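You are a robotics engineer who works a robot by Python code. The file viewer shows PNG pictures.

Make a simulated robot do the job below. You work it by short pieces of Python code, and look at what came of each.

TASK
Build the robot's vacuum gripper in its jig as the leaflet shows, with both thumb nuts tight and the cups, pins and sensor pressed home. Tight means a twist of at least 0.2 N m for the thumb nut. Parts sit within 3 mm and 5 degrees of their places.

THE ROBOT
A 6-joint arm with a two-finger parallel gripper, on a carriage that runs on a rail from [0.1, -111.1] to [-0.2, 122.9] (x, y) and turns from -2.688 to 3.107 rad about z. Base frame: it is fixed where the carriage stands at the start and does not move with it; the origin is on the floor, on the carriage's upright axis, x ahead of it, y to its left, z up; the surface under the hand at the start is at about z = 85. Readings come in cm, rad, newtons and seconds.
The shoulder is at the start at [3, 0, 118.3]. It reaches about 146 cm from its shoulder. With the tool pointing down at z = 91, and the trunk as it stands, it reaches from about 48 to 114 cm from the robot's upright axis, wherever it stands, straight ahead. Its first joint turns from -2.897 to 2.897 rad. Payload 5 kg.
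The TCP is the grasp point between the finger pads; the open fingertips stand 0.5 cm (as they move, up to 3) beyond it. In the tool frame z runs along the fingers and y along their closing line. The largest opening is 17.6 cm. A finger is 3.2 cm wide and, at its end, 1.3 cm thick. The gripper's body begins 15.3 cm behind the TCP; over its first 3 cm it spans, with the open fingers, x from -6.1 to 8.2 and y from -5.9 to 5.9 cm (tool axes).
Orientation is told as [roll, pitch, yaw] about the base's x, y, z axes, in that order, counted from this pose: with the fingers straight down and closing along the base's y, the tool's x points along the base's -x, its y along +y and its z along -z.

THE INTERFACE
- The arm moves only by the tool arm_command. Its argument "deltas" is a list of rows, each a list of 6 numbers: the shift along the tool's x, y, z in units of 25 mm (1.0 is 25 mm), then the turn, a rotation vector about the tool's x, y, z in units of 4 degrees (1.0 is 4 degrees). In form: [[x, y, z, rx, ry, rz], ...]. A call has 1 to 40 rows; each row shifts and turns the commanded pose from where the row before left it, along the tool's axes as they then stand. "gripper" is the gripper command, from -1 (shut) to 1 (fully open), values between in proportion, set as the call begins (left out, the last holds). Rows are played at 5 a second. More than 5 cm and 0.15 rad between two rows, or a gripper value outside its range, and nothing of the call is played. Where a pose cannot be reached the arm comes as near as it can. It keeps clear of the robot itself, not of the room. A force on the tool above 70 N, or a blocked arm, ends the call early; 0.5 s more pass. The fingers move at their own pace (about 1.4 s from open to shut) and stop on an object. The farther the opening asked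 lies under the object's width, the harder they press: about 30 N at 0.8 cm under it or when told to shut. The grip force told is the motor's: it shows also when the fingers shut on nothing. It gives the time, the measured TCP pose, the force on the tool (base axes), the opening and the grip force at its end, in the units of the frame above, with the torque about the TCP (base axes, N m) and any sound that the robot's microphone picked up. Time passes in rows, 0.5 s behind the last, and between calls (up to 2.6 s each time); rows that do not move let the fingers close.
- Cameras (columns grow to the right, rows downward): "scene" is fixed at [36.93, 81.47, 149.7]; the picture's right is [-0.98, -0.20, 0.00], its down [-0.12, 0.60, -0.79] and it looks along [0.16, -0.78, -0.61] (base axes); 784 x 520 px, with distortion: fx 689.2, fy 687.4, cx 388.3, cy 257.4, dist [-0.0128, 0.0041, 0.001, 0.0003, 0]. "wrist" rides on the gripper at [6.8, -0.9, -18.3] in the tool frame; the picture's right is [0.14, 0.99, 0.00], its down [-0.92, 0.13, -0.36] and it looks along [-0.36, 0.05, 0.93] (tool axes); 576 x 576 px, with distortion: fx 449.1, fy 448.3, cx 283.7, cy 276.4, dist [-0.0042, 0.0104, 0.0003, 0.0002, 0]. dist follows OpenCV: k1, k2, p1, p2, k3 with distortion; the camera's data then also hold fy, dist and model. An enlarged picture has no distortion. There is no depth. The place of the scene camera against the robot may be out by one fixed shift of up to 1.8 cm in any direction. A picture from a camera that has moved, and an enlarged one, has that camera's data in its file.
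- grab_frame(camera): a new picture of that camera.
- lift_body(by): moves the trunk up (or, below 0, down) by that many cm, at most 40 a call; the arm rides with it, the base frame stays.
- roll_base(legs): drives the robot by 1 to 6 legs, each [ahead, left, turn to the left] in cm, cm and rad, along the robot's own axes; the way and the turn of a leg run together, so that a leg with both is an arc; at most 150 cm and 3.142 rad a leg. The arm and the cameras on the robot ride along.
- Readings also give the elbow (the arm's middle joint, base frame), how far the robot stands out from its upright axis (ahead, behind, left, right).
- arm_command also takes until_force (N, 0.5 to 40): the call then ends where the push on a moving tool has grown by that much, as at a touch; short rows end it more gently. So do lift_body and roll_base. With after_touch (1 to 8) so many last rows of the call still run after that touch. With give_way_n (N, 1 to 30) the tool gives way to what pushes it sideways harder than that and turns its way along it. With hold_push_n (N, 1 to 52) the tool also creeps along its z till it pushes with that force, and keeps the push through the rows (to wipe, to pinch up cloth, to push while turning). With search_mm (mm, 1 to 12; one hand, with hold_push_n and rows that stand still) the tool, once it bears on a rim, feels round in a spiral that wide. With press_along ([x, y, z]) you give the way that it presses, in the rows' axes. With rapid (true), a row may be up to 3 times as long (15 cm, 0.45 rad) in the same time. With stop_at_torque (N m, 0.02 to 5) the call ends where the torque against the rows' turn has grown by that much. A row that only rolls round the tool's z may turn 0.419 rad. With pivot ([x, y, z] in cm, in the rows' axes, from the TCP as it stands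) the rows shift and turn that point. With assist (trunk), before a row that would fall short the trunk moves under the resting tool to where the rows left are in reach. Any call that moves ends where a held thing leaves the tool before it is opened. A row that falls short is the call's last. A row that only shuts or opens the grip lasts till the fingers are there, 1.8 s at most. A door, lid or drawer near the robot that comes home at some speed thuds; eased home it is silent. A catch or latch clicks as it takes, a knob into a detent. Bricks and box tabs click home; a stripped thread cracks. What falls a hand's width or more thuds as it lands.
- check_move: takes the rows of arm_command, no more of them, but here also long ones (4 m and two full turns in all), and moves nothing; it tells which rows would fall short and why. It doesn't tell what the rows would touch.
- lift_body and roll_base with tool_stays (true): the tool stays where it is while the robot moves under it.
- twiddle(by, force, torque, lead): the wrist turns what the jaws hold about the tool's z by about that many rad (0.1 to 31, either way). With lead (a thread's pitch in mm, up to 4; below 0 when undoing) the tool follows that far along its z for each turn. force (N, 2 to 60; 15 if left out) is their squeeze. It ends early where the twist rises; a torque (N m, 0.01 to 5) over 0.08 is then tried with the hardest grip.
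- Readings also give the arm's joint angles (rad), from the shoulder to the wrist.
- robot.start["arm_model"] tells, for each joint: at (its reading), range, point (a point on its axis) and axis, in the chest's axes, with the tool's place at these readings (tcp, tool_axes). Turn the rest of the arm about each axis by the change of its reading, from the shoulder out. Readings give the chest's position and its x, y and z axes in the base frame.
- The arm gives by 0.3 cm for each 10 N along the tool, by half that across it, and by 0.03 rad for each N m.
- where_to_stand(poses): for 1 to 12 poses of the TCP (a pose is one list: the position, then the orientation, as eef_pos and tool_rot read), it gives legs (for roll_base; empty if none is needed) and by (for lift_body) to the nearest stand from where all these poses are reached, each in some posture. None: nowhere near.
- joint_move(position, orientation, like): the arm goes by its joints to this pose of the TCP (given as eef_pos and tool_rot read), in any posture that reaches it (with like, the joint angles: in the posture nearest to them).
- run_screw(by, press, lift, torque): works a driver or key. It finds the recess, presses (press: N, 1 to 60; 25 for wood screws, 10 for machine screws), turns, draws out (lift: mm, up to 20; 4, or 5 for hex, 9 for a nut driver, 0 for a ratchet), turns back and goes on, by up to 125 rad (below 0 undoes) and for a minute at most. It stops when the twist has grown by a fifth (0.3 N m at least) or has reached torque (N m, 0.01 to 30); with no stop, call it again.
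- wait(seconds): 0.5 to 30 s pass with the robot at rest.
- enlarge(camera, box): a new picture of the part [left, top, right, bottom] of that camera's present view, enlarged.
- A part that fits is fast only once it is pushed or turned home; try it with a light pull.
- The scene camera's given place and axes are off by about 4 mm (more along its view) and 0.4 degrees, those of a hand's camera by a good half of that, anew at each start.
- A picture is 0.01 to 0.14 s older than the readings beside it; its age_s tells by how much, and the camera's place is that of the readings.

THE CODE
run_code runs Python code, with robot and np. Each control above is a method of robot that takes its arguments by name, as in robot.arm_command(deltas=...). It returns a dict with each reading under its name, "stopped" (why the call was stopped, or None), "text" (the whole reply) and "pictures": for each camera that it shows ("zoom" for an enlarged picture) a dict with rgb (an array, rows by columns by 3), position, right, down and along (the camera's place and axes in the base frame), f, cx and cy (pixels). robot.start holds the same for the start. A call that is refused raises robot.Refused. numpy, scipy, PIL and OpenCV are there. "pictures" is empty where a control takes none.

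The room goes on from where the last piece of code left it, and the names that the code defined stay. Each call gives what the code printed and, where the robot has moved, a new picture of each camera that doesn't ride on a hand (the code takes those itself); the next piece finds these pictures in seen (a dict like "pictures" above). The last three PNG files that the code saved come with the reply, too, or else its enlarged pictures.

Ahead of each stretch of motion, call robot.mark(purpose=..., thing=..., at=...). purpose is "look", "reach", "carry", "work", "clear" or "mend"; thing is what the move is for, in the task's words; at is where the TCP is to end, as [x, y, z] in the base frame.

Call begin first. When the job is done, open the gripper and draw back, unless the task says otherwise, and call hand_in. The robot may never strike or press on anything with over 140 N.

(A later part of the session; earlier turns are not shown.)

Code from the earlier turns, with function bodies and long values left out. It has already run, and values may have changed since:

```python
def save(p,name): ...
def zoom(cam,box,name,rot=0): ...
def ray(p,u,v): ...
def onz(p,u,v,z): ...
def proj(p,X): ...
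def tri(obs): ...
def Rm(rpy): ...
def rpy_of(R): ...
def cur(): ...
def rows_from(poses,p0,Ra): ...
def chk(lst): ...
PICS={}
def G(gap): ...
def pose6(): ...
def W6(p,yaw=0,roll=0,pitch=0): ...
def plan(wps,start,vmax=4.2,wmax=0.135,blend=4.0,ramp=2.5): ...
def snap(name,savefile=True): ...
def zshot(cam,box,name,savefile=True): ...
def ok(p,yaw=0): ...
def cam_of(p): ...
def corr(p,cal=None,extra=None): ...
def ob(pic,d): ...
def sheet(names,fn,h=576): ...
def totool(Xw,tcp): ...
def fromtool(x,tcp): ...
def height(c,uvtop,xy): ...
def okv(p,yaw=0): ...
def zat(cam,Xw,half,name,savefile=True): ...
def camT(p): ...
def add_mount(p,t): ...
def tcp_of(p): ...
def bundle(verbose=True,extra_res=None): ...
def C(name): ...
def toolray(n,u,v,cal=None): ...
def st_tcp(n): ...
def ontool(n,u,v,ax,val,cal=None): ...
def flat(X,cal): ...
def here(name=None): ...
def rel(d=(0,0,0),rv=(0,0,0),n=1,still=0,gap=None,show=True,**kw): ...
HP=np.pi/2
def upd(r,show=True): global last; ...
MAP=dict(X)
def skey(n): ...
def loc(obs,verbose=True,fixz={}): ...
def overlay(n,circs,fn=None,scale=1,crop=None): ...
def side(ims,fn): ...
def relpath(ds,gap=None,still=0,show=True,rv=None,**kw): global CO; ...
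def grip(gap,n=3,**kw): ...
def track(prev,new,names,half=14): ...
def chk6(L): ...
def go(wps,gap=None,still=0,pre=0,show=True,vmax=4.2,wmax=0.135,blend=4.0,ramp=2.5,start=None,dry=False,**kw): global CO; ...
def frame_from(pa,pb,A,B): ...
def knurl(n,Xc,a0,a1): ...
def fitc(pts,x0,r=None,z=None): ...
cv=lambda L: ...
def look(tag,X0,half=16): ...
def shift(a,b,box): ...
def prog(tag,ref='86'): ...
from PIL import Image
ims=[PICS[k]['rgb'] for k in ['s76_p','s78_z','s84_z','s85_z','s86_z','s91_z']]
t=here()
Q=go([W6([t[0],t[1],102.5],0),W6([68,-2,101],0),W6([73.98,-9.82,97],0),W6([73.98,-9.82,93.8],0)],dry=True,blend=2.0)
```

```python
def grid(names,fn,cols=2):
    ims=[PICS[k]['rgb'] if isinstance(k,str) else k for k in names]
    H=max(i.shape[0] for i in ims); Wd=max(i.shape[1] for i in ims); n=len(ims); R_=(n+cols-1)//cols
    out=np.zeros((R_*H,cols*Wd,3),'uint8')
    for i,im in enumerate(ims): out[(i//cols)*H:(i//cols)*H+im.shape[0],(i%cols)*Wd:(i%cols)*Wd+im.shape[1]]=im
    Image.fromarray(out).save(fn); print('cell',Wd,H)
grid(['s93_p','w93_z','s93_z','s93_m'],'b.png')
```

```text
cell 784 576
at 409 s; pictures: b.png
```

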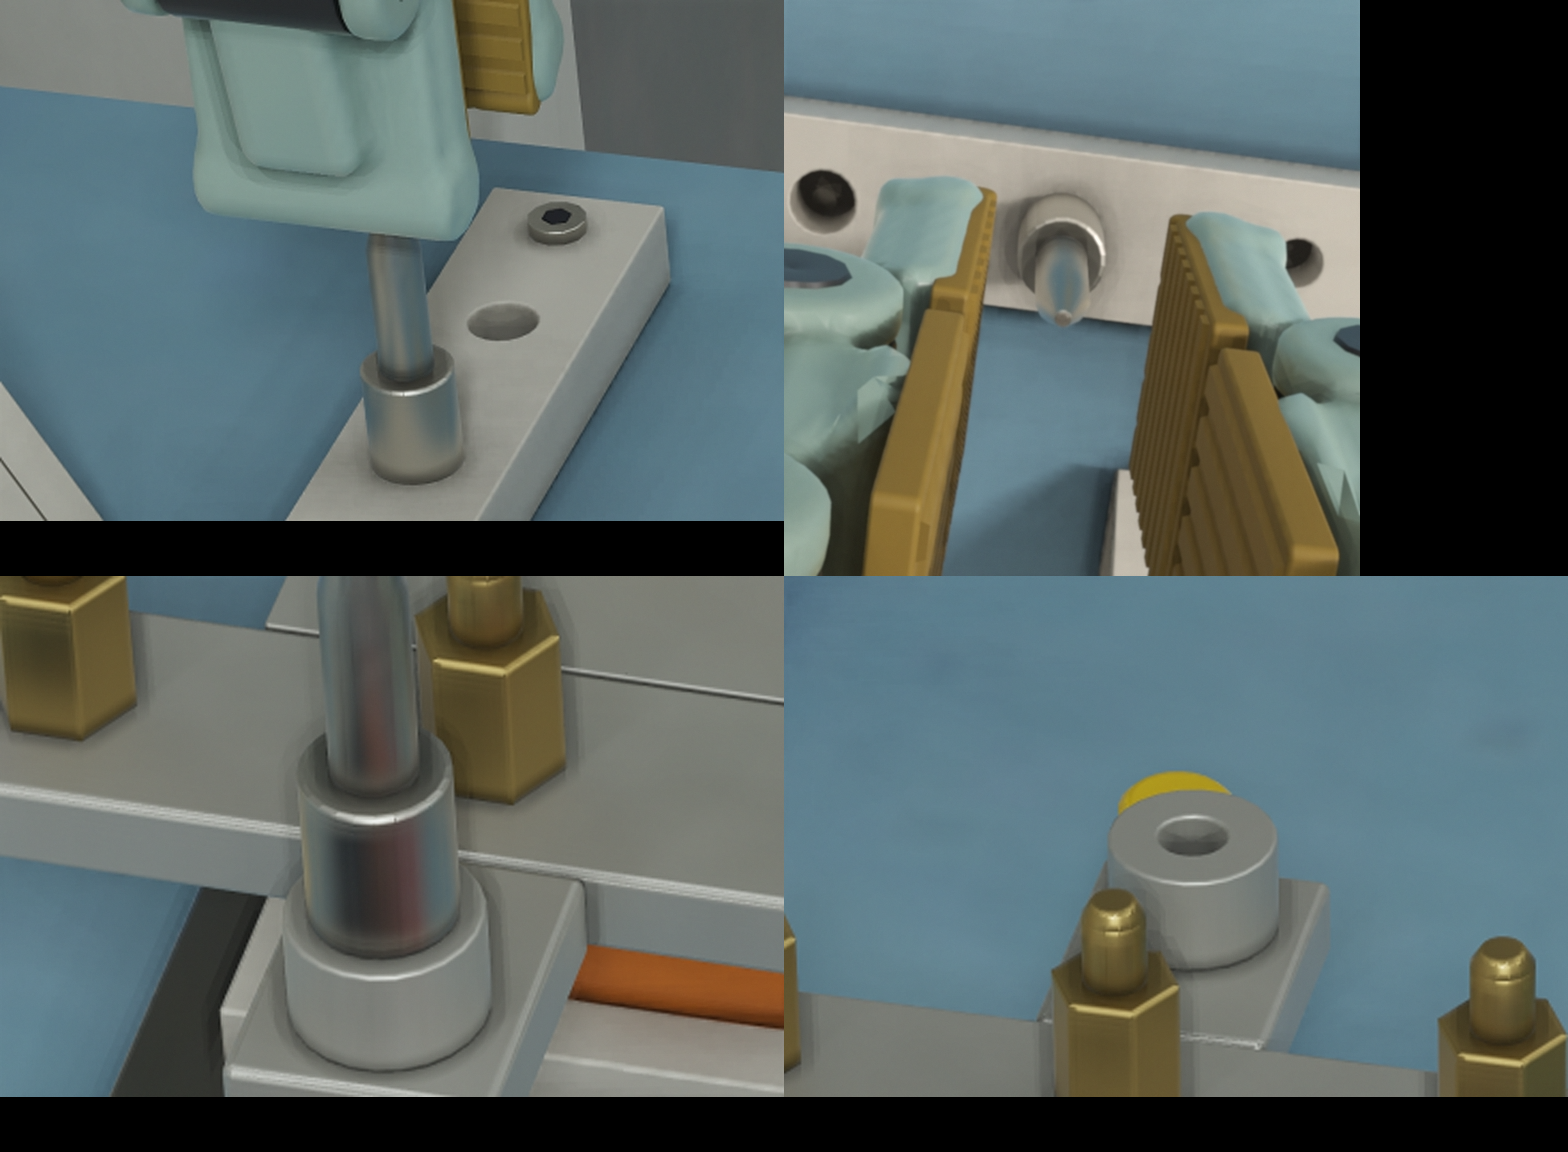

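```python
t=here(); print(t.round(3))
zt=t[2]-90.48
print('tip tool',ontool('w93_z',280,318,2,zt))
print('tri',tri([(C('w93_z'),(280,318))]) if False else '')
print('collar bottom front',onz(C('s93_p'),417,452,86.5),'collar top',onz(C('s93_p'),407,368,87.85))
print('Bm',onz(C('s93_m'),409,259,93.54),'Bp',onz(C('s93_z'),377,195,94.89))
```

```text
[74.039 -9.902 93.634 -0.     0.    -0.002]
tip tool [-0.079  0.029  3.154]
tri 
collar bottom front [ 74.036 -10.021  86.5  ] collar top [73.99  -9.903 87.85 ]
Bm [55.438 -0.397 93.54 ] Bp [55.723 21.089 94.89 ]
at 409 s; pictures: none, as the robot has not moved
```

```python
robot.mark(purpose='reach',thing='locating pin 2',at=[74.04,-9.88,90.5])
relpath([(0,0.01,-0.8),(0,0,-1.2),(0,0,-0.8),(0,0,-0.33)],gap=1.3,still=1,until_force=6)
print(here().round(3))
zat('scene',[73.98,-9.82,88.5],22,'s94_p',False)
grip(-1,3)
print(here('w94').round(3))
zat('scene',[73.98,-9.82,88.5],22,'s94_q',False)
grid(['s94_p','s94_q'],'b.png')
```

```text
t 411.2 pos [73.98, -9.81, 90.42] rot [0.0, 0.0, -0.003] F [0.4, 0.0, 0.4] T [0.0, 0.02, -0.03] gap 1.34 gf 0.0
[74.002 -9.918 90.46   0.     0.    -0.004]
t 412.1 pos [73.97, -9.81, 90.42] rot [0.0, 0.0, -0.003] F [0.0, -0.2, -0.2] T [0.0, 0.03, 0.0] gap 0.67 gf 29.6
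    ['mean force: [0.15, 0.02, 0.12]']
[73.992 -9.918 90.455  0.     0.    -0.004]
cell 784 521
at 412 s; pictures: scene, b.png
```

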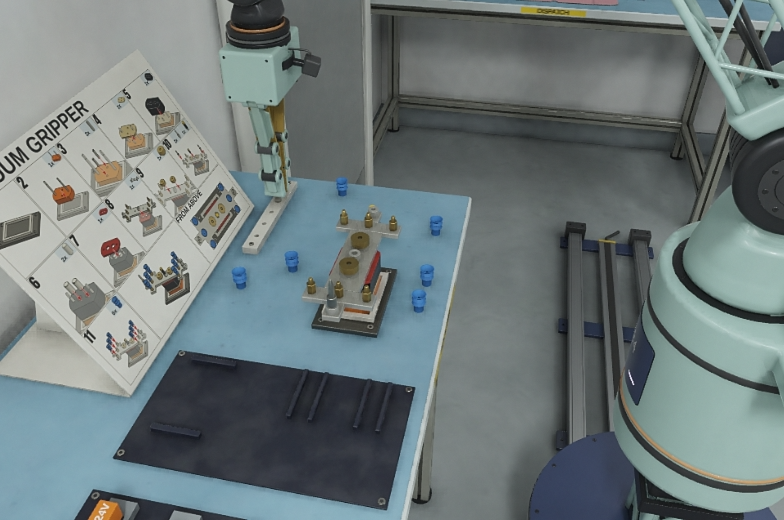

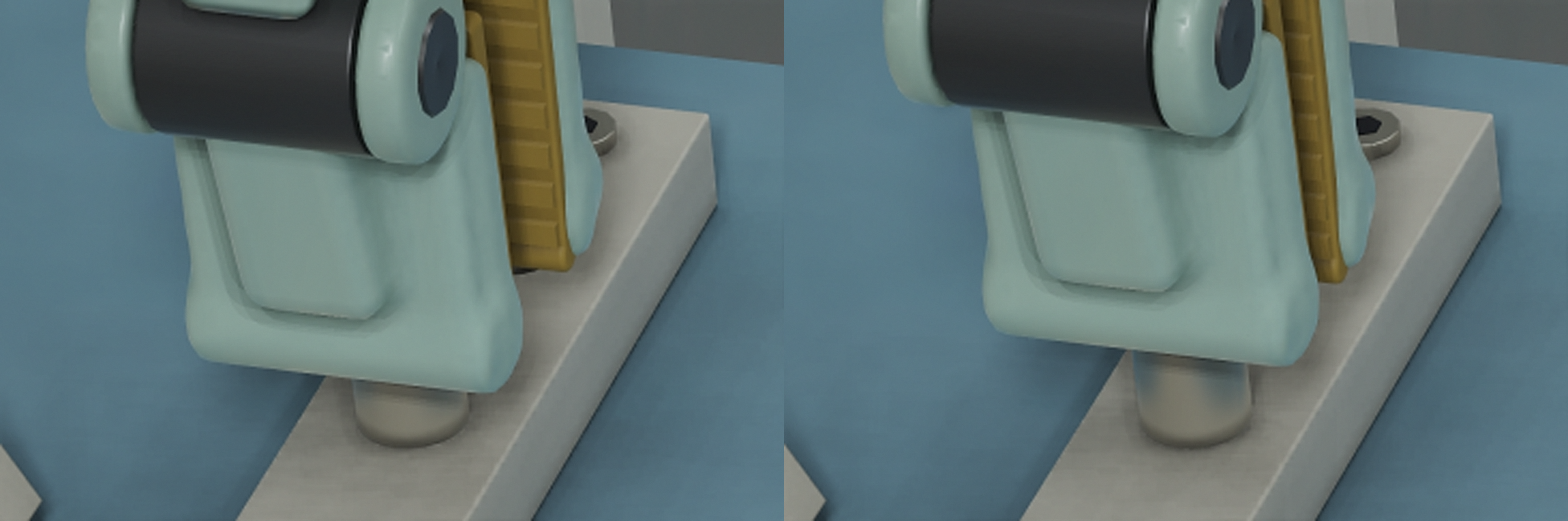

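```python
robot.mark(purpose='carry',thing='locating pin 2',at=[55.44,-0.4,99.0])
t=here()
go([W6([t[0],t[1],95],0),W6([62,-3.8,101],0),W6([55.44,-0.42,101],0),W6([55.44,-0.42,99.05],0)],blend=1.8,still=2)
print(here('w95').round(3))
zat('scene',[55.45,-0.4,94.2],16,'s95_z',False); zat('wrist',[55.45,-0.4,94.0],48,'w95_z',False)
grid(['s95_z','w95_z'],'b.png')
```

```text
t 414.6 pos [55.38, -0.24, 99.21] rot [0.0, 0.0, -0.003] F [0.8, -0.6, -0.3] T [0.03, -0.02, -0.01] gap 0.67 gf 29.0
    ['mean force: [0.08, -0.33, -0.62]']
    err [-0.032  0.169  0.131  0.001  0.001 -0.003]
[55.408 -0.251 99.181  0.001  0.001 -0.003]
cell 784 576
at 415 s; pictures: scene, b.png
```

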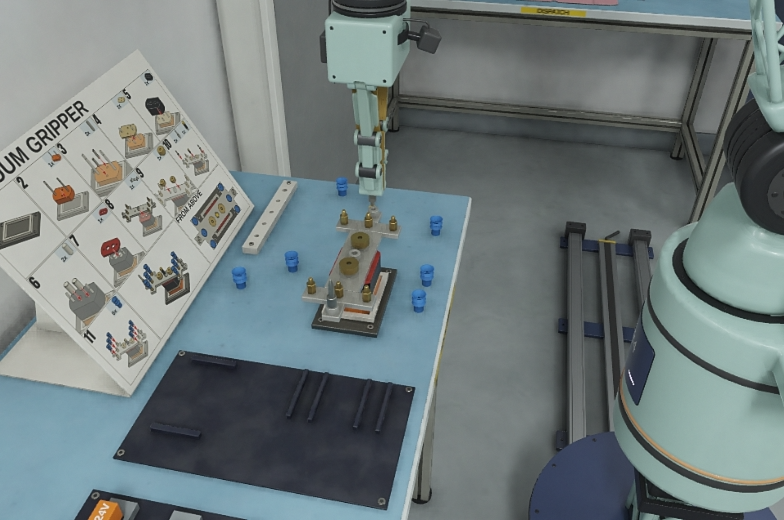

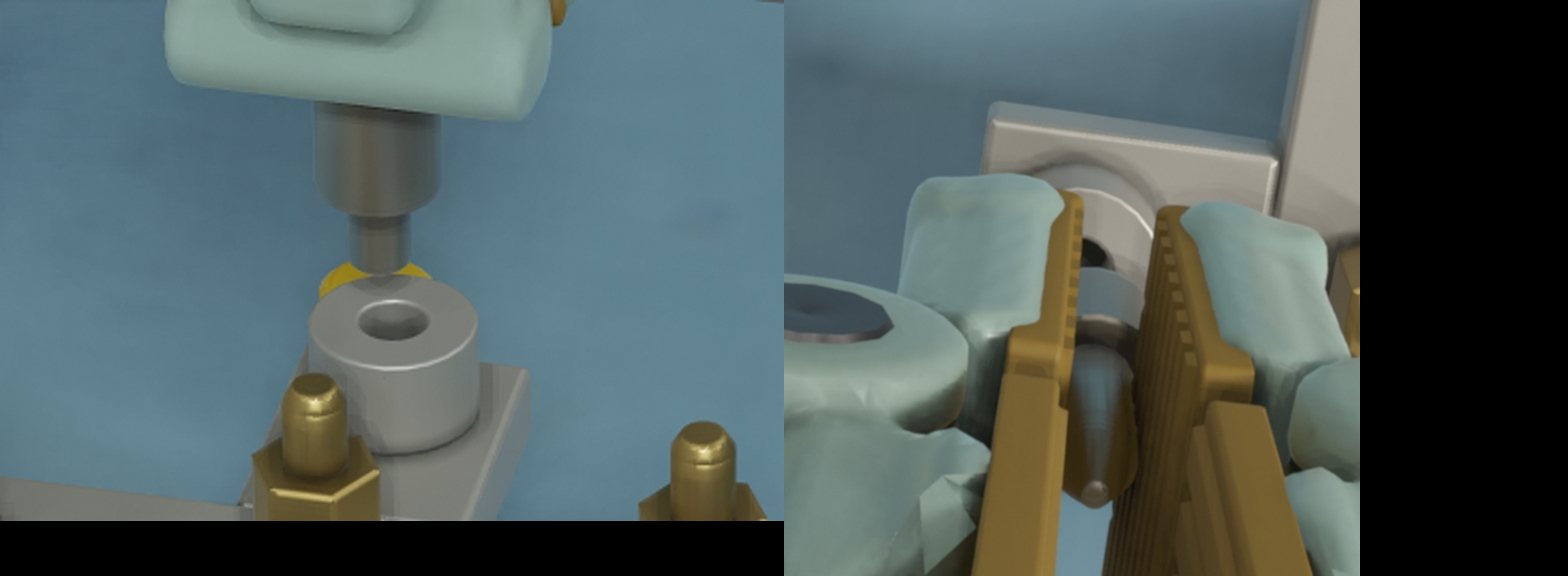

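```python
t=here()
x,e=fitc({'w95_z':[(1080-784,188),(1110-784,194),(1135-784,209),(1150-784,229),(1060-784,189)]},[55.44,-0.4,93.54,0.77],r=0.77,z=93.52); print('boss wrist',x,e,'tool',totool(x[:3],t))
print('hole far edge',totool(onz(C('w95_z'),1083-784,238,93.54),t), totool(onz(C('w95_z'),1106-784,260,93.54),t))
print('tip',ontool('w95_z',1095-784,491,2,-0.02))
print('collar edge',ontool('w95_z',1095-784,267,2,3.95),ontool('w95_z',1095-784,315,2,2.6),ontool('w95_z',1138-784,328,2,2.6))
c=C('s95_z'); h=onz(c,394,320,93.54); print('hole scene',h)
for z in (94.1,94.2,94.3): print(z,onz(c,380.5,257,z))
```

```text
boss wrist [55.408 -0.357 93.52   0.77 ] 0.005404600987567787 tool [-0.005 -0.11   5.661]
hole far edge [ 0.303 -0.099  5.641] [0.126 0.138 5.641]
tip [-0.027  0.02  -0.02 ]
collar edge [ 0.532 -0.023  3.95 ] [ 0.509 -0.032  2.6  ] [0.448 0.327 2.6  ]
hole scene [55.433 -0.389 93.54 ]
94.1 [55.594 -0.571 94.1  ]
94.2 [55.56  -0.424 94.2  ]
94.3 [55.525 -0.276 94.3  ]
at 415 s; pictures: none, as the robot has not moved
```

```python
robot.mark(purpose='carry',thing='locating pin 2',at=[55.35,-0.38,98.55])
relpath([(-0.06,-0.09,-0.3),(0,0,-0.3)],still=2)
t=here('w96'); print(t.round(3))
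zat('scene',[55.45,-0.4,94.2],16,'s96_z',False); zat('wrist',[55.45,-0.4,94.0],48,'w96_z',False)
grid(['s96_z','w96_z'],'b.png')
```

```text
t 415.5 pos [55.25, -0.34, 98.42] rot [0.0, 0.0, -0.003] F [-1.1, -1.6, 0.0] T [-0.01, 0.03, 0.0] gap 0.67 gf 28.9
    ['mean force: [0.21, 0.07, -0.32]']
[55.314 -0.477 98.449  0.     0.    -0.002]
cell 784 576
at 416 s; pictures: scene, b.png
```

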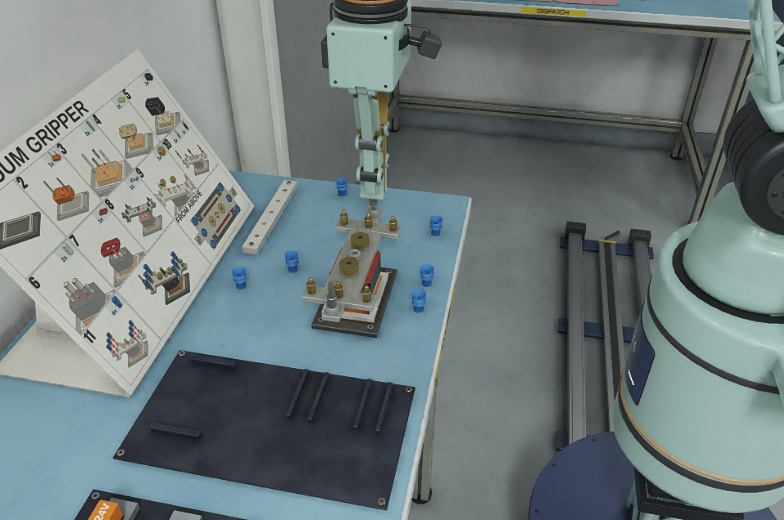

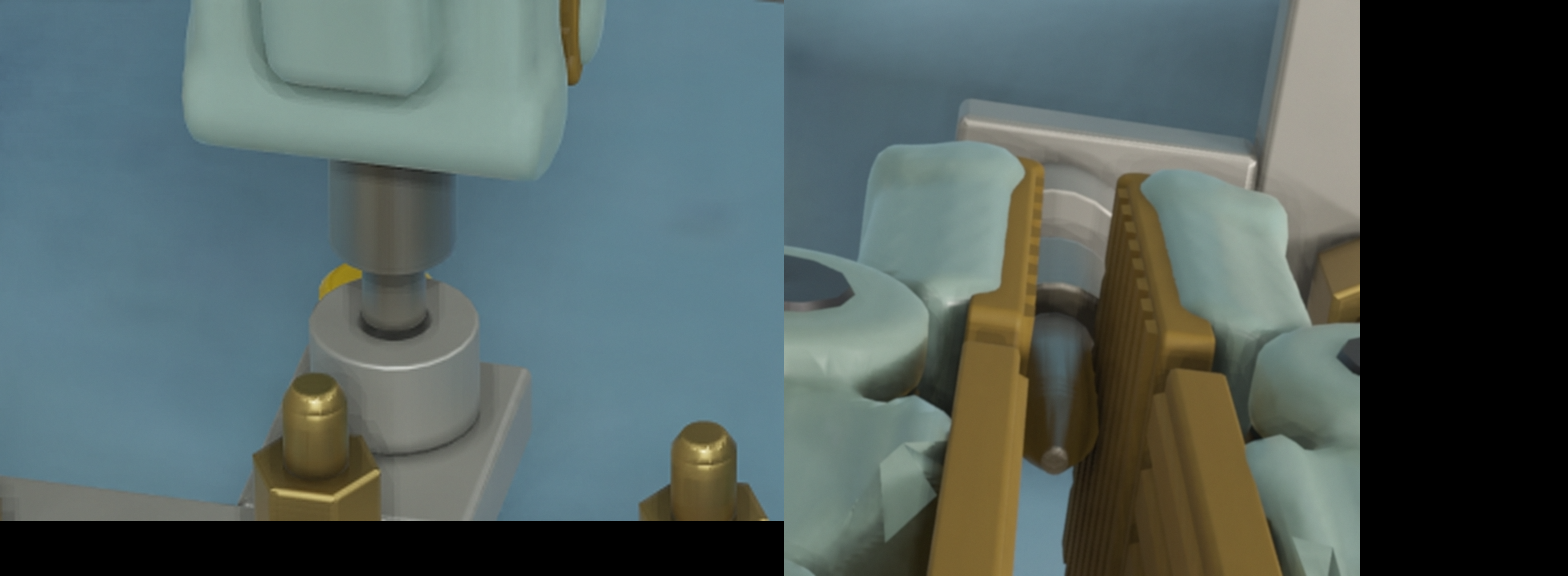

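```python
def prog2(tag,X0,Xfar,ref,boxn,boxf,half=16):
    zat('scene',X0,half,'s%s_z'%tag,False); zat('scene',Xfar,16,'s%s_m'%tag,False)
    print('near',shift('s%s_z'%ref,'s%s_z'%tag,boxn),'far',shift('s%s_m'%ref,'s%s_m'%tag,boxf))
    grid(['s%s_z'%tag,'s%s_m'%tag],'b.png')
zat('scene',[55.6,21.2,94.34],16,'s96_m',False)
x,e=fitc({'w96_z':[(1050-784,190),(1080-784,195),(1105-784,210)]},[55.44,-0.4,93.54,0.77],r=0.77,z=93.52); print('boss wrist',x,e,'tool',totool(x[:3],t))
robot.mark(purpose='work',thing='locating pin 2',at=[55.35,-0.35,97.5])
relpath([(0,0.03,-0.12),(0,0.01,-0.12),(0,0.01,-0.12),(0,0.01,-0.1)],still=2,until_force=3)
prog2('97',[55.45,-0.4,94.2],[55.6,21.2,94.34],'96',(260,370,520,500),(280,300,510,490))
```

```text
boss wrist [55.485 -0.597 93.52   0.77 ] 0.0030538261681233303 tool [-0.173 -0.12   4.929]
t 417.0 pos [55.37, -0.36, 98.28] rot [0.0, 0.0, -0.003] F [0.6, 0.8, 0.0] T [-0.04, -0.04, -0.01] gap 0.67 gf 29.0
    ["stopped in row 5: the force on the tool changed by as much as was asked; the commanded pose now lies on the row's line, as far along as the tool got"]
near (-7, -1, 0.99) far (7, 1, 1.0)
cell 784 521
at 417 s; pictures: scene, b.png
```

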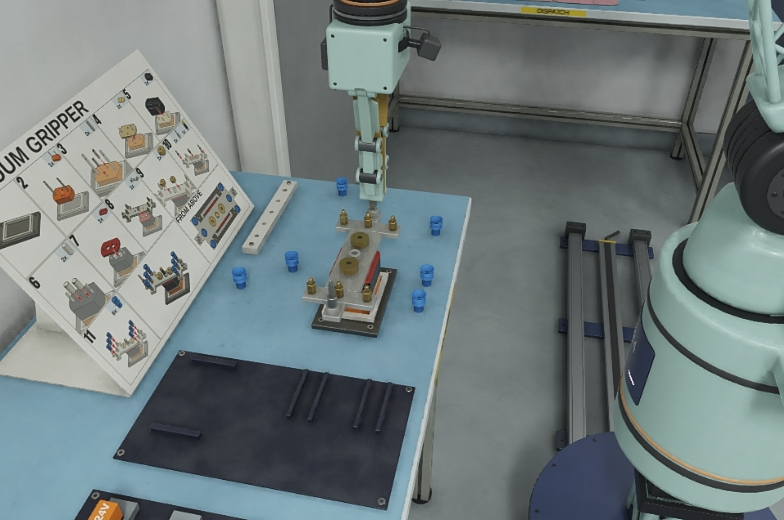

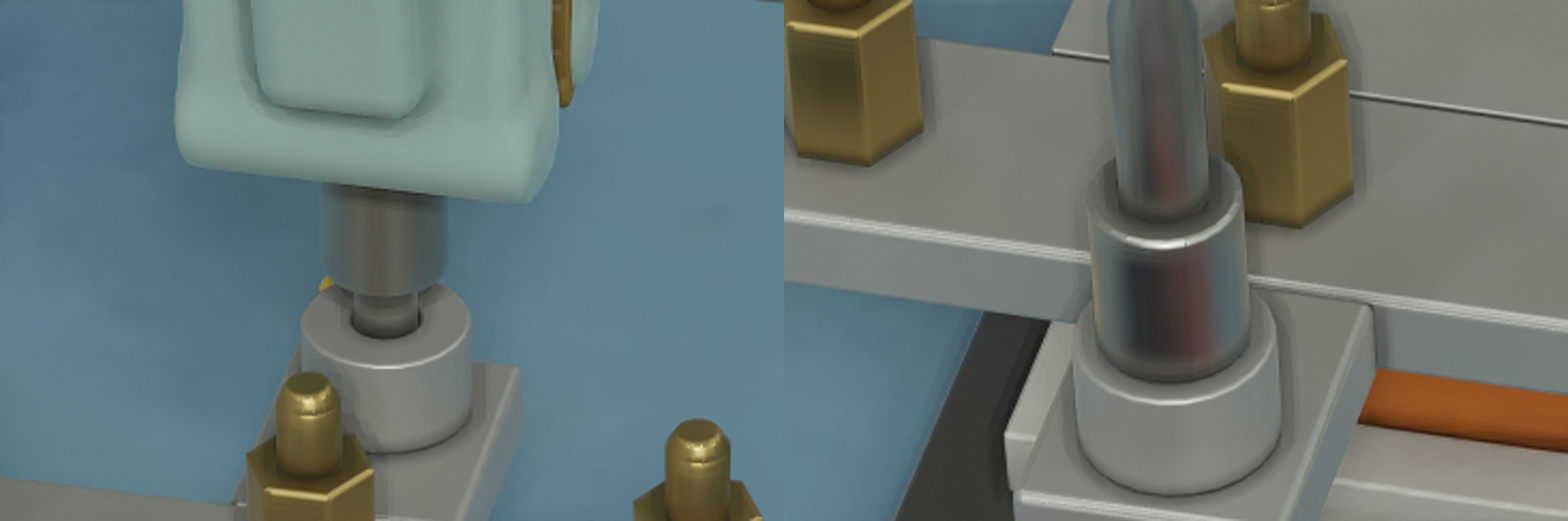

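```python
relpath([(0,0.06,-0.1)]*4,still=2)
prog2('98',[55.45,-0.4,94.2],[55.6,21.2,94.34],'96',(260,370,520,500),(280,300,510,490))
```

```text
t 418.2 pos [55.29, -0.25, 98.14] rot [-0.004, -0.001, -0.004] F [-0.2, -4.9, 5.8] T [-0.21, 0.02, 0.02] gap 0.67 gf 28.7
    ['mean force: [-0.06, -4.83, 4.89]']
near (-10, 2, 0.99) far (9, 5, 1.0)
cell 784 521
at 418 s; pictures: scene, b.png
```

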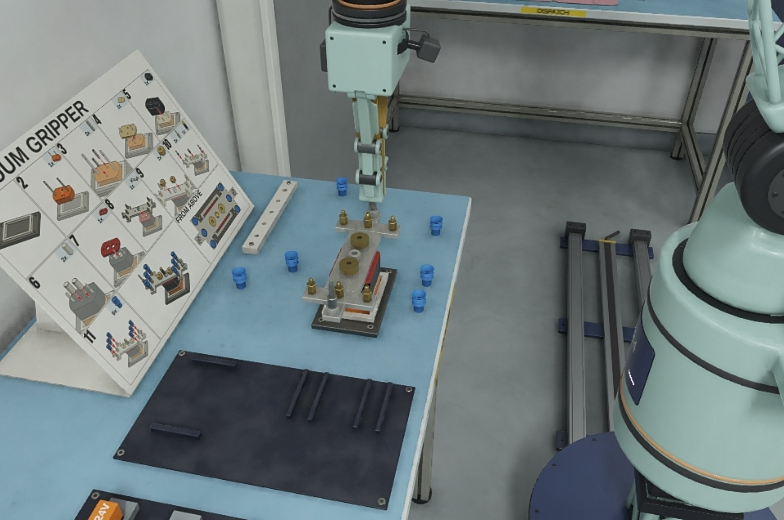

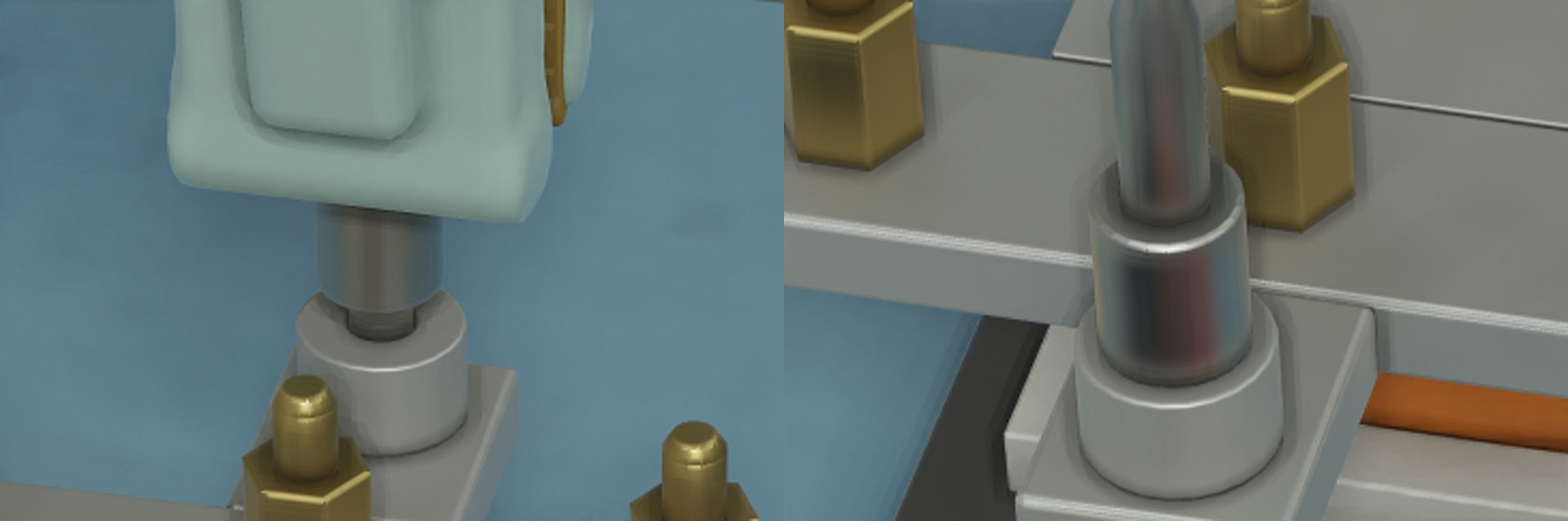

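```python
relpath([(0,0.01,-0.1)]*5,still=2)
prog2('99',[55.45,-0.4,94.2],[55.6,21.2,94.34],'96',(260,370,520,500),(280,300,510,490))
```

```text
t 419.7 pos [55.5, -0.21, 97.65] rot [-0.006, -0.002, -0.004] F [-0.5, -4.8, 7.7] T [-0.24, -0.02, 0.02] gap 0.67 gf 28.8
    ['mean force: [-0.14, -4.86, 7.64]', 'heard: snap']
near (-12, 5, 0.99) far (9, 9, 1.0)
cell 784 521
at 420 s; pictures: scene, b.png
```

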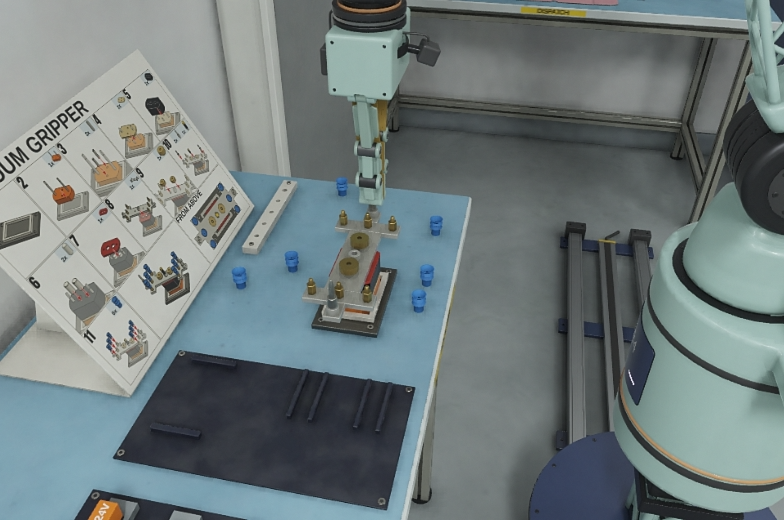

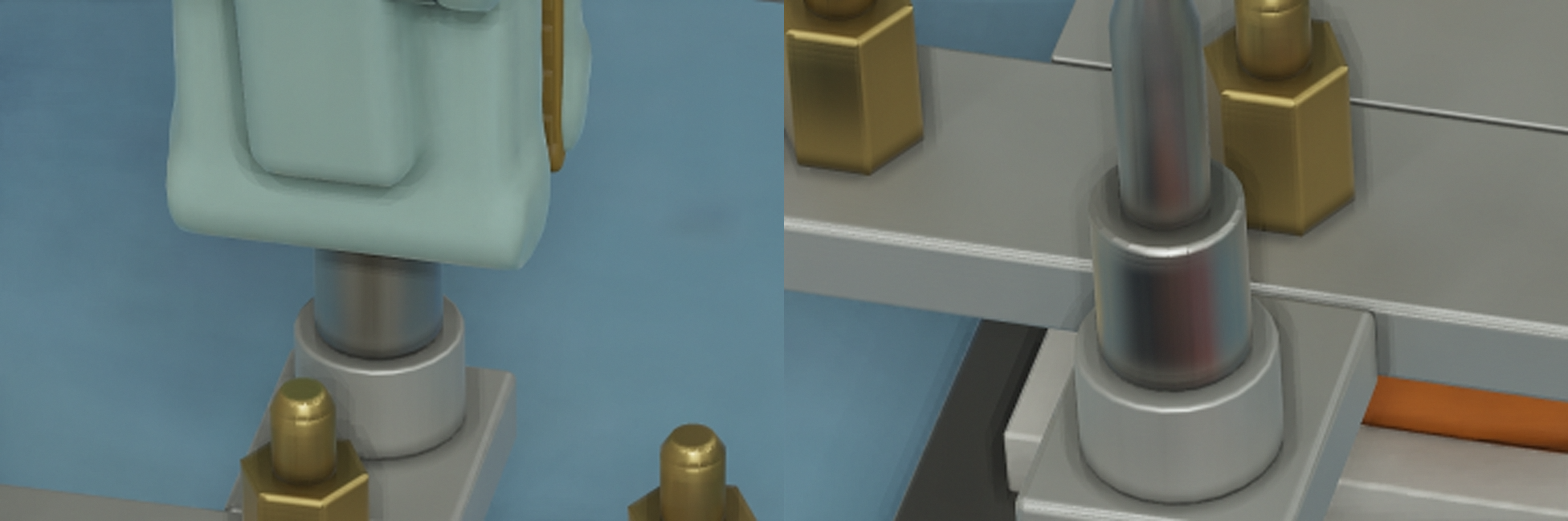

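```python
relpath([(0,0.03,-0.13)]*2,still=2)
prog2('100',[55.45,-0.4,94.2],[55.6,21.2,94.34],'96',(260,370,520,500),(280,300,510,490))
```

```text
t 420.6 pos [55.42, -0.09, 97.55] rot [-0.01, -0.001, -0.002] F [-0.3, -8.8, 14.6] T [-0.36, 0.03, -0.01] gap 0.67 gf 29.2
    ['mean force: [0.16, -8.1, 14.16]']
near (-12, 5, 0.98) far (10, 5, 1.0)
cell 784 521
at 421 s; pictures: scene, b.png
```

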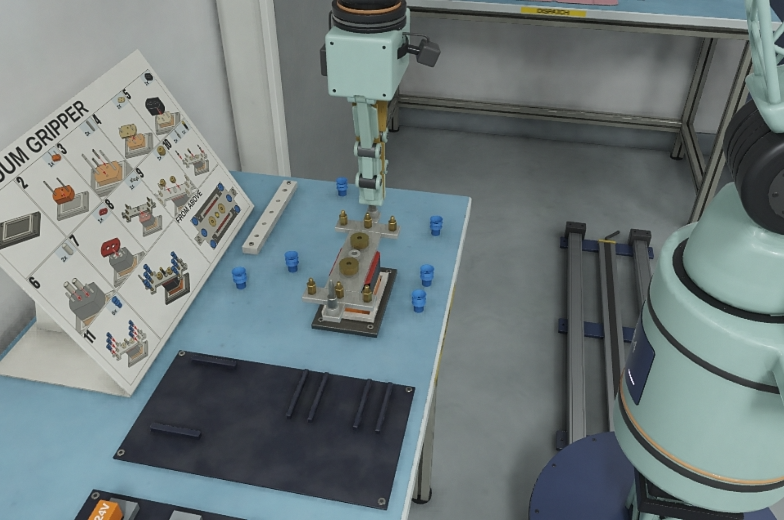

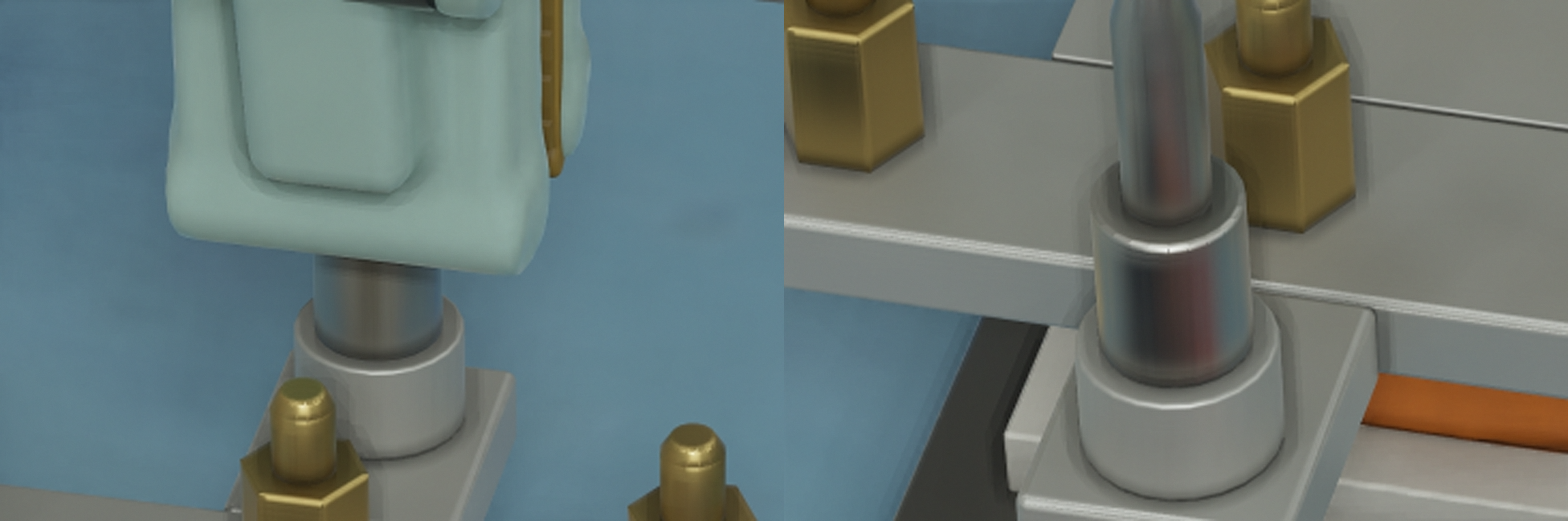

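```python
relpath([(0,-0.07,0.2)]*3,still=2)
prog2('101',[55.45,-0.4,94.2],[55.6,21.2,94.34],'96',(260,370,520,500),(280,300,510,490))
```

```text
t 421.7 pos [55.47, -0.13, 97.59] rot [-0.003, 0.001, -0.002] F [0.1, -0.5, -2.2] T [-0.07, 0.0, -0.03] gap 0.67 gf 29.5
    ['mean force: [0.04, -0.76, -2.07]']
near (-13, 3, 0.98) far (10, 13, 1.0)
cell 784 521
at 422 s; pictures: scene, b.png
```

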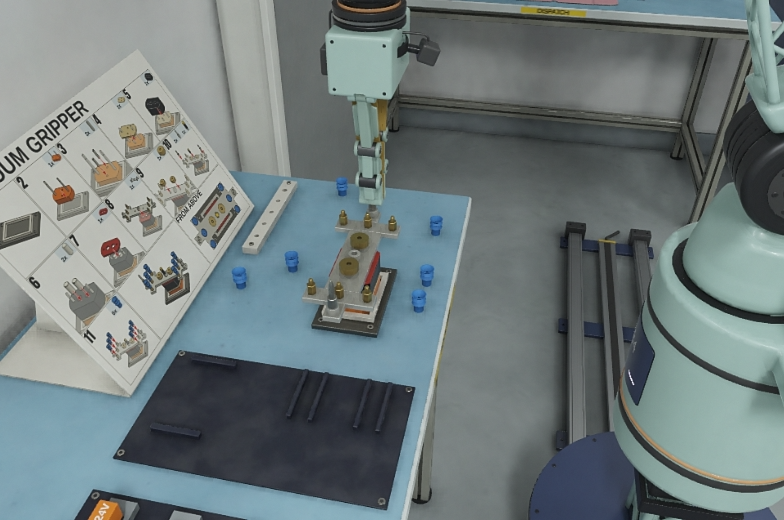

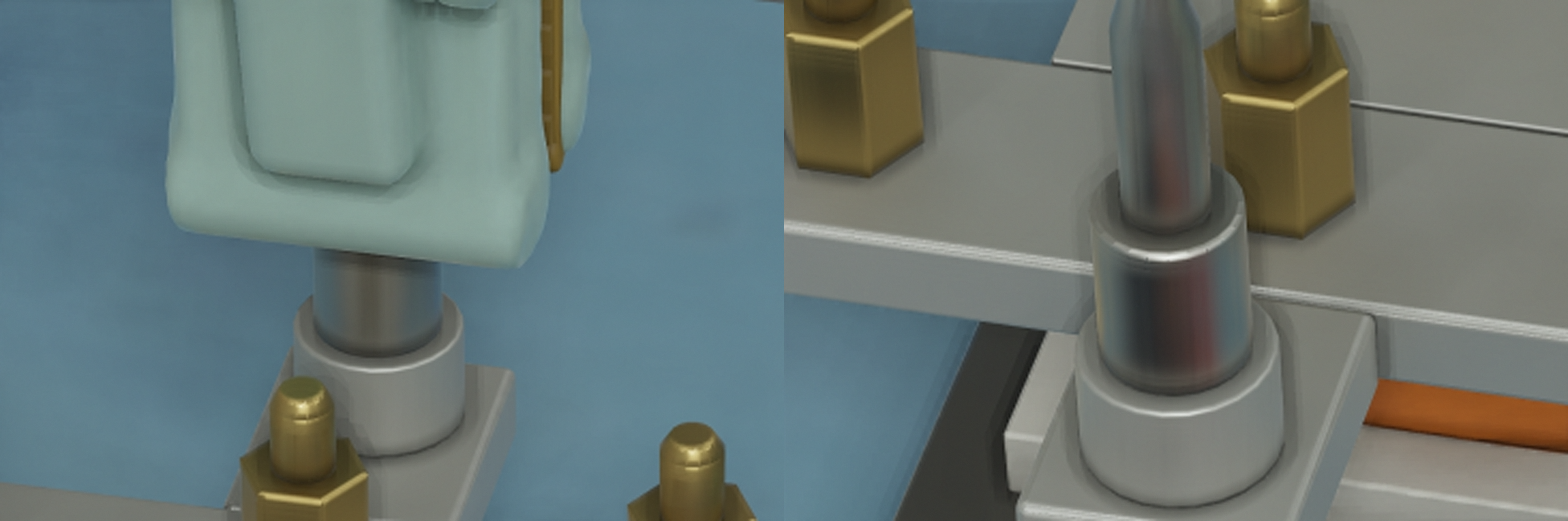

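```python
print({k:np.round(MAP[k],2).tolist() for k in MAP})
zat('scene',[66.5,5.9,86.8],16,'s_cB',False); zat('scene',[72.49,11.01,86.8],16,'s_cA',False)
zshot('scene',[125,235,205,315],'s_l10',False); zshot('scene',[85,300,165,375],'s_l11',False)
grid(['s_cB','s_cA','s_l10','s_l11'],'b.png')
print([k for k in PICS if k.startswith('w')])
```

```text
{'jA': [52.14, 4.5, 86.31], 'jB': [52.13, 16.46, 86.29], 'jC': [58.92, 4.5, 86.3], 'jD': [58.92, 16.47, 86.29], 'oa': [51.94, 5.49, 86.78], 'ob': [51.95, 15.44, 86.73], 'oc': [59.12, 5.5, 86.79], 'od': [59.08, 15.47, 86.79], 'ia': [52.69, 6.27, 86.77], 'ib': [52.69, 14.68, 86.77], 'ic': [58.37, 6.29, 86.78], 'id': [58.35, 14.72, 86.76], 'g1': [65.67, 10.93, 85.77], 'g2': [63.6, 16.33, 85.77], 'g3': [63.29, 13.11, 85.76], 'g4': [65.98, 14.15, 85.77], 'rackscrew': [73.99, 2.57, 86.64], 'nut2': [57.98, -0.6, 86.81], 'r1': [48.3, 25.77, 87.03], 'r2': [46.65, 25.95, 86.65], 'r3': [44.34, 26.22, 86.11], 'r4': [42.7, 26.4, 85.7], 'nut1': [68.13, -7.98, 86.8], 'p2tip': [73.97, -9.86, 90.43], 'p1tip': [73.99, -6.5, 90.4], 'rh1': [73.96, -3.07, 86.49], 'rh2': [73.96, 0.32, 86.49], 'cupAtop': [72.49, 11.01, 88.06], 'fb1': [69.98, 21.15, 88.18], 'fh1': [69.98, 29.05, 87.2], 'fbc': [69.97, 31.93, 88.17], 'm1': [74.77, 25.65, 85.79], 'bA1': [66.37, 24.14, 89.4], 'bA2': [69.97, 24.16, 89.41], 'bA3': [73.57, 24.15, 89.41], 'fh2': [69.96, 34.83, 87.2], 'fb2': [69.98, 42.71, 88.18], 'm2': [74.77, 41.2, 85.79], 'bB1': [66.37, 39.69, 89.43], 'bB2': [69.97, 39.7, 89.42], 'bB3': [73.54, 39.7, 89.45], 'dow1': [64.18, -1.66, 87.71], 'oh1': [49.15, 35.48, 87.39], 'oh2': [48.85, 38.37, 87.4], 'os1': [51.89, 37.22, 93.33], 'os2': [46.14, 36.62, 93.32], 'oc1': [52.38, 34.5, 87.38], 'oc2': [46.26, 33.82, 87.35], 'oc3': [51.81, 40.04, 87.41], 'oc4': [45.66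, 39.36, 87.38], 'k1': [62.26, 37.48, 88.59], 'k2': [60.57, 37.38, 88.58], 'k3': [58.17, 37.23, 88.58], 'k4': [56.48, 37.13, 88.59], 'kc1': [62.68, 34.73, 88.53], 'kc2': [56.45, 34.36, 88.59], 'kc3': [62.26, 40.27, 88.6], 'kc4': [56.1, 39.87, 88.59], 'rc1': [48.2, 22.99, 86.99], 'rc2': [42.21, 23.61, 85.53], 'rc3': [48.8, 28.54, 87.16], 'rc4': [42.83, 29.18, 85.76], 'H1': [56.94, 10.5, 87.89], 'H2': [54.04, 10.48, 87.9], 'S1': [55.51, 13.37, 93.82], 'Cc1': [58.24, 13.64, 87.89], 'Cc3': [52.69, 13.64, 87.9], 'Cc4': [52.74, 7.29, 87.83], 'fb': [62.99, 0.0, 89.26], 'fc': [64.83, -3.14, 89.26], 'dow2': [45.77, -2.29, 87.69], 'S2': [55.47, 7.54, 93.82], 'F2': [51.54, -7.56, 87.79], 'Bc': [55.56, 10.38, 93.54], 'Nb': [55.49, 7.54, 94.45], 'B1': [59.16, 2.59, 94.79], 'B2': [55.58, 2.59, 94.79], 'B3': [51.98, 2.56, 94.79], 'B4': [59.1, 18.25, 94.79], 'B5': [55.53, 18.13, 94.79], 'B6': [51.93, 18.21, 94.79], 'Bp': [55.6, 21.24, 93.54]}
cell 784 521
['w0', 'w0_0', 'w0_1', 'w0_2', 'w0_3', 'w1', 'w1_jig', 'w1_gasket', 'w1_red', 'w1_black', 'w1_nuts', 'w1_sens', 'w1_cups', 'w1_cupsAB', 'w1_fr1', 'w1_fr2', 'w2', 'w2_or', 'w2_black', 'w2_red', 'w2_fr', 'w3', 'w3_or', 'w3_red', 'w3_black', 'w4', 'w4_or', 'w5', 'w5_j', 'w5_cupB', 'w5_cupEF', 'w6', 'w6_j', 'w6_k', 'w7', 'w8', 'w8_j', 'w8_d2', 'w8_d1', 'w9', 'w9_d1', 'w10', 'w10_d1', 'w11', 'w11_d1', 'w12', 'w12_j', 'w12_k', 'w13', 'w13_k', 'w14', 'w14_k', 'w15', 'w15_d', 'w15_fD', 'w15_sn', 'w16', 'w16_d', 'w17', 'w17_d', 'w18', 'w18_j', 'w18_k', 'w19', 'w19_k', 'w20', 'w20_g', 'w21', 'w21_g', 'w22', 'w22_g', 'w23', 'w23_g', 'w23_j', 'w23_a', 'w23_b', 'w24', 'w24_g', 'w24_a', 'w24_b', 'w25', 'w25_g', 'w26', 'w26_k', 'w26_fr', 'w27', 'w27_k', 'w28', 'w28_k', 'w28_j', 'w29', 'w29_k', 'w30', 'w30_k', 'w31', 'w31_f', 'w32', 'w32_f', 'w33', 'w33_j',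 'w33_k', 'w34', 'w34_j', 'w34_k', 'w35', 'w35_k', 'w36', 'w36_f', 'w36_cupC', 'w37', 'w37_f', 'w38', 'w38_j', 'w38_k', 'w39', 'w39_k', 'w40', 'w40_r', 'w41', 'w41_r', 'w42', 'w42_r', 'w43', 'w43_r', 'w43_j', 'w43_a', 'w43_b', 'w44', 'w44_r', 'w44_j', 'w44_a', 'w44_b', 'w45', 'w45_r', 'w45_j', 'w45_a', 'w46', 'w46_r', 'w47', 'w47_f', 'w48', 'w48_f', 'w49', 'w49_f', 'w49_n', 'w49_j', 'w49_a', 'w49_b', 'w50', 'w50_f', 'w51', 'w51_f', 'w51_n', 'w52', 'w52_n', 'w53', 'w53_n', 'w54', 'w54_n', 'w55', 'w55_f', 'w55_n', 'w56', 'w56_f', 'w56_n', 'w57', 'w57_f', 'w57_n', 'w58', 'w58_n', 'w59', 'w59_n', 'w60', 'w60_n', 'w61', 'w61_n', 'w62', 'w62_n', 'w63', 'w63_n', 'w64', 'w64_n', 'w65', 'w65_f', 'w65_n', 'w66', 'w66_f', 'w66_n', 'w67', 'w67_n', 'w68', 'w68_n', 'w69', 'w69_f', 'w70', 'w70_n', 'w71', 'w71_n', 'w72', 'w72_p', 'w73', 'w73_p', 'w74', 'w74_p', 'w75', 'w75_f', 'w75_p', 'w76', 'w76_f', 'w76_p', 'w77', 'w77_f', 'w77_p', 'w78', 'w78_f', 'w78_p', 'w78_z', 'w79', 'w79_f', 'w79_z', 'w80', 'w80_z', 'w84', 'w84_f', 'w84_z', 'w85', 'w85_f', 'w85_z', 'w93', 'w93_z', 'w94', 'w95', 'w95_z', 'w96', 'w96_z']
at 422 s; pictures: b.png
```

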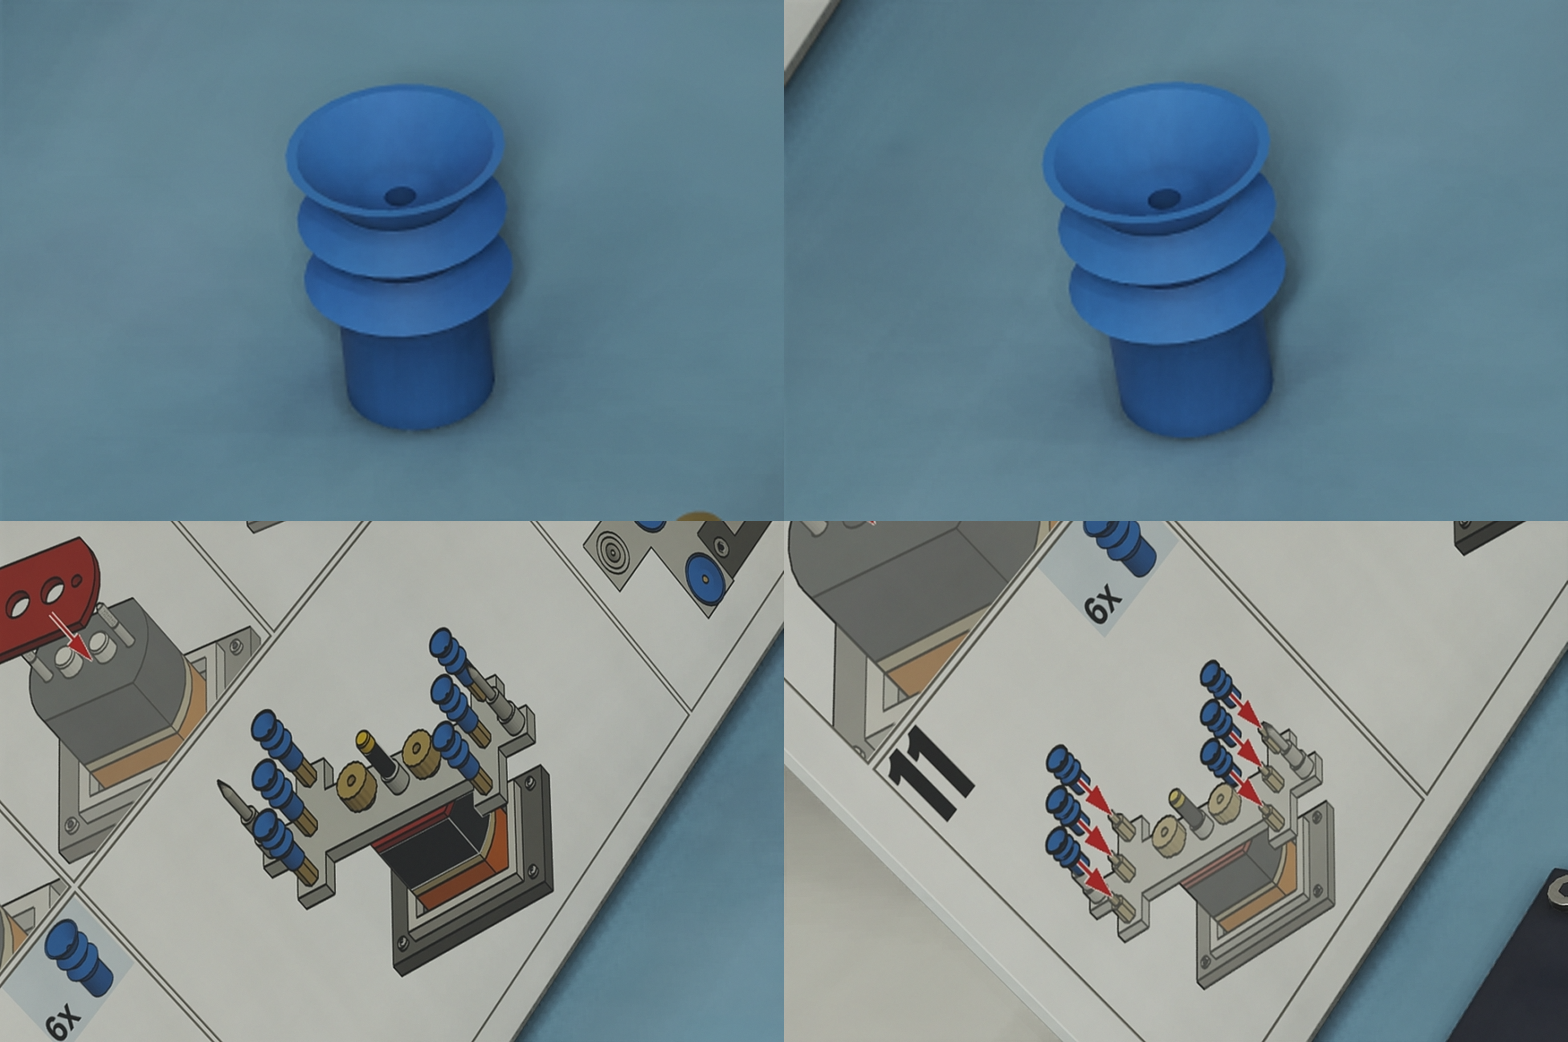

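```python
robot.mark(purpose='clear',thing='locating pin 2',at=[55.45,-0.2,102])
t=here(); print(t.round(3))
wp=[W6([t[0],t[1],102.3],0),W6([57.35,-7.93,101.5],HP*0.6),W6([57.35,-7.93,97],HP),W6([57.35,-7.93,92.8],HP)]
Q=go(wp,dry=True,blend=1.5); print(np.array(Q)[:,[0,1,2,5]].round(2))
```

```text
[55.465 -0.187 97.645 -0.002  0.001 -0.003]
16 every row is in reach
[[ 55.46  -0.19  98.45   0.  ]
 [ 55.47  -0.19 100.88   0.  ]
 [ 55.7   -1.15 102.15   0.12]
 [ 55.96  -2.23 102.09   0.25]
 [ 56.23  -3.32 101.98   0.38]
 [ 56.49  -4.41 101.86   0.51]
 [ 56.76  -5.5  101.75   0.65]
 [ 57.02  -6.58 101.64   0.78]
 [ 57.22  -7.4  101.32   0.91]
 [ 57.33  -7.83 100.7    1.04]
 [ 57.35  -7.93  99.83   1.18]
 [ 57.35  -7.93  98.88   1.31]
 [ 57.35  -7.93  97.87   1.44]
 [ 57.35  -7.93  96.03   1.56]
 [ 57.35  -7.93  93.61   1.57]
 [ 57.35  -7.93  92.8    1.57]]
at 422 s; pictures: scene
```

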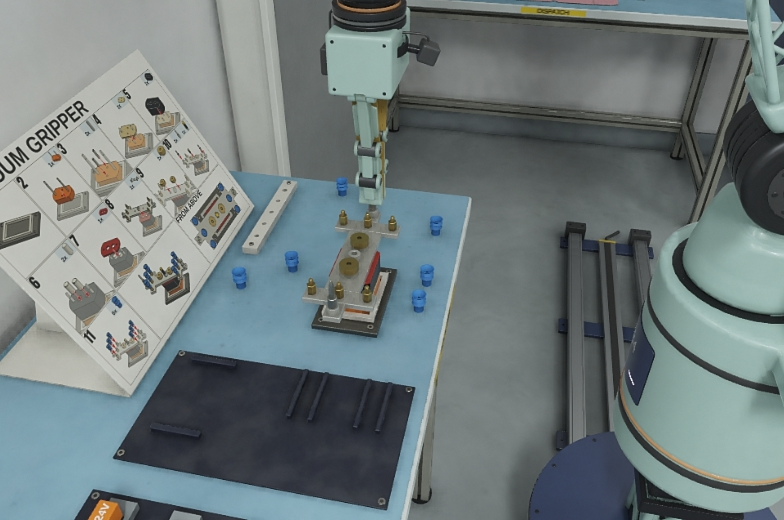

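```python
robot.mark(purpose='reach',thing='sensor',at=[57.35,-7.93,92.8])
go(wp,gap=2.4,pre=3,blend=1.5,still=2)
t=here('w102'); print(t.round(3))
zat('wrist',[57.35,-7.93,87.8],60,'w102_z',False); zat('scene',[57.35,-7.93,89],25,'s102_z',False)
zat('scene',[55.55,10.4,94],20,'s102_c',False); zat('scene',[55.5,-0.3,95],22,'s102_m',False)
grid(['w102_z','s102_z','s102_c','s102_m'],'b.png')
```

```text
t 426.5 pos [57.24, -7.93, 92.89] rot [0.0, -0.002, 1.57] F [0.8, 0.6, -0.9] T [0.02, 0.02, 0.02] gap 2.41 gf 0.0
    ['mean force: [-0.08, 0.08, -0.32]']
    err [-0.086  0.023  0.18   0.    -0.002 -0.002]
[57.264 -7.907 92.98   0.    -0.002  1.569]
cell 784 576
at 427 s; pictures: scene, b.png
```

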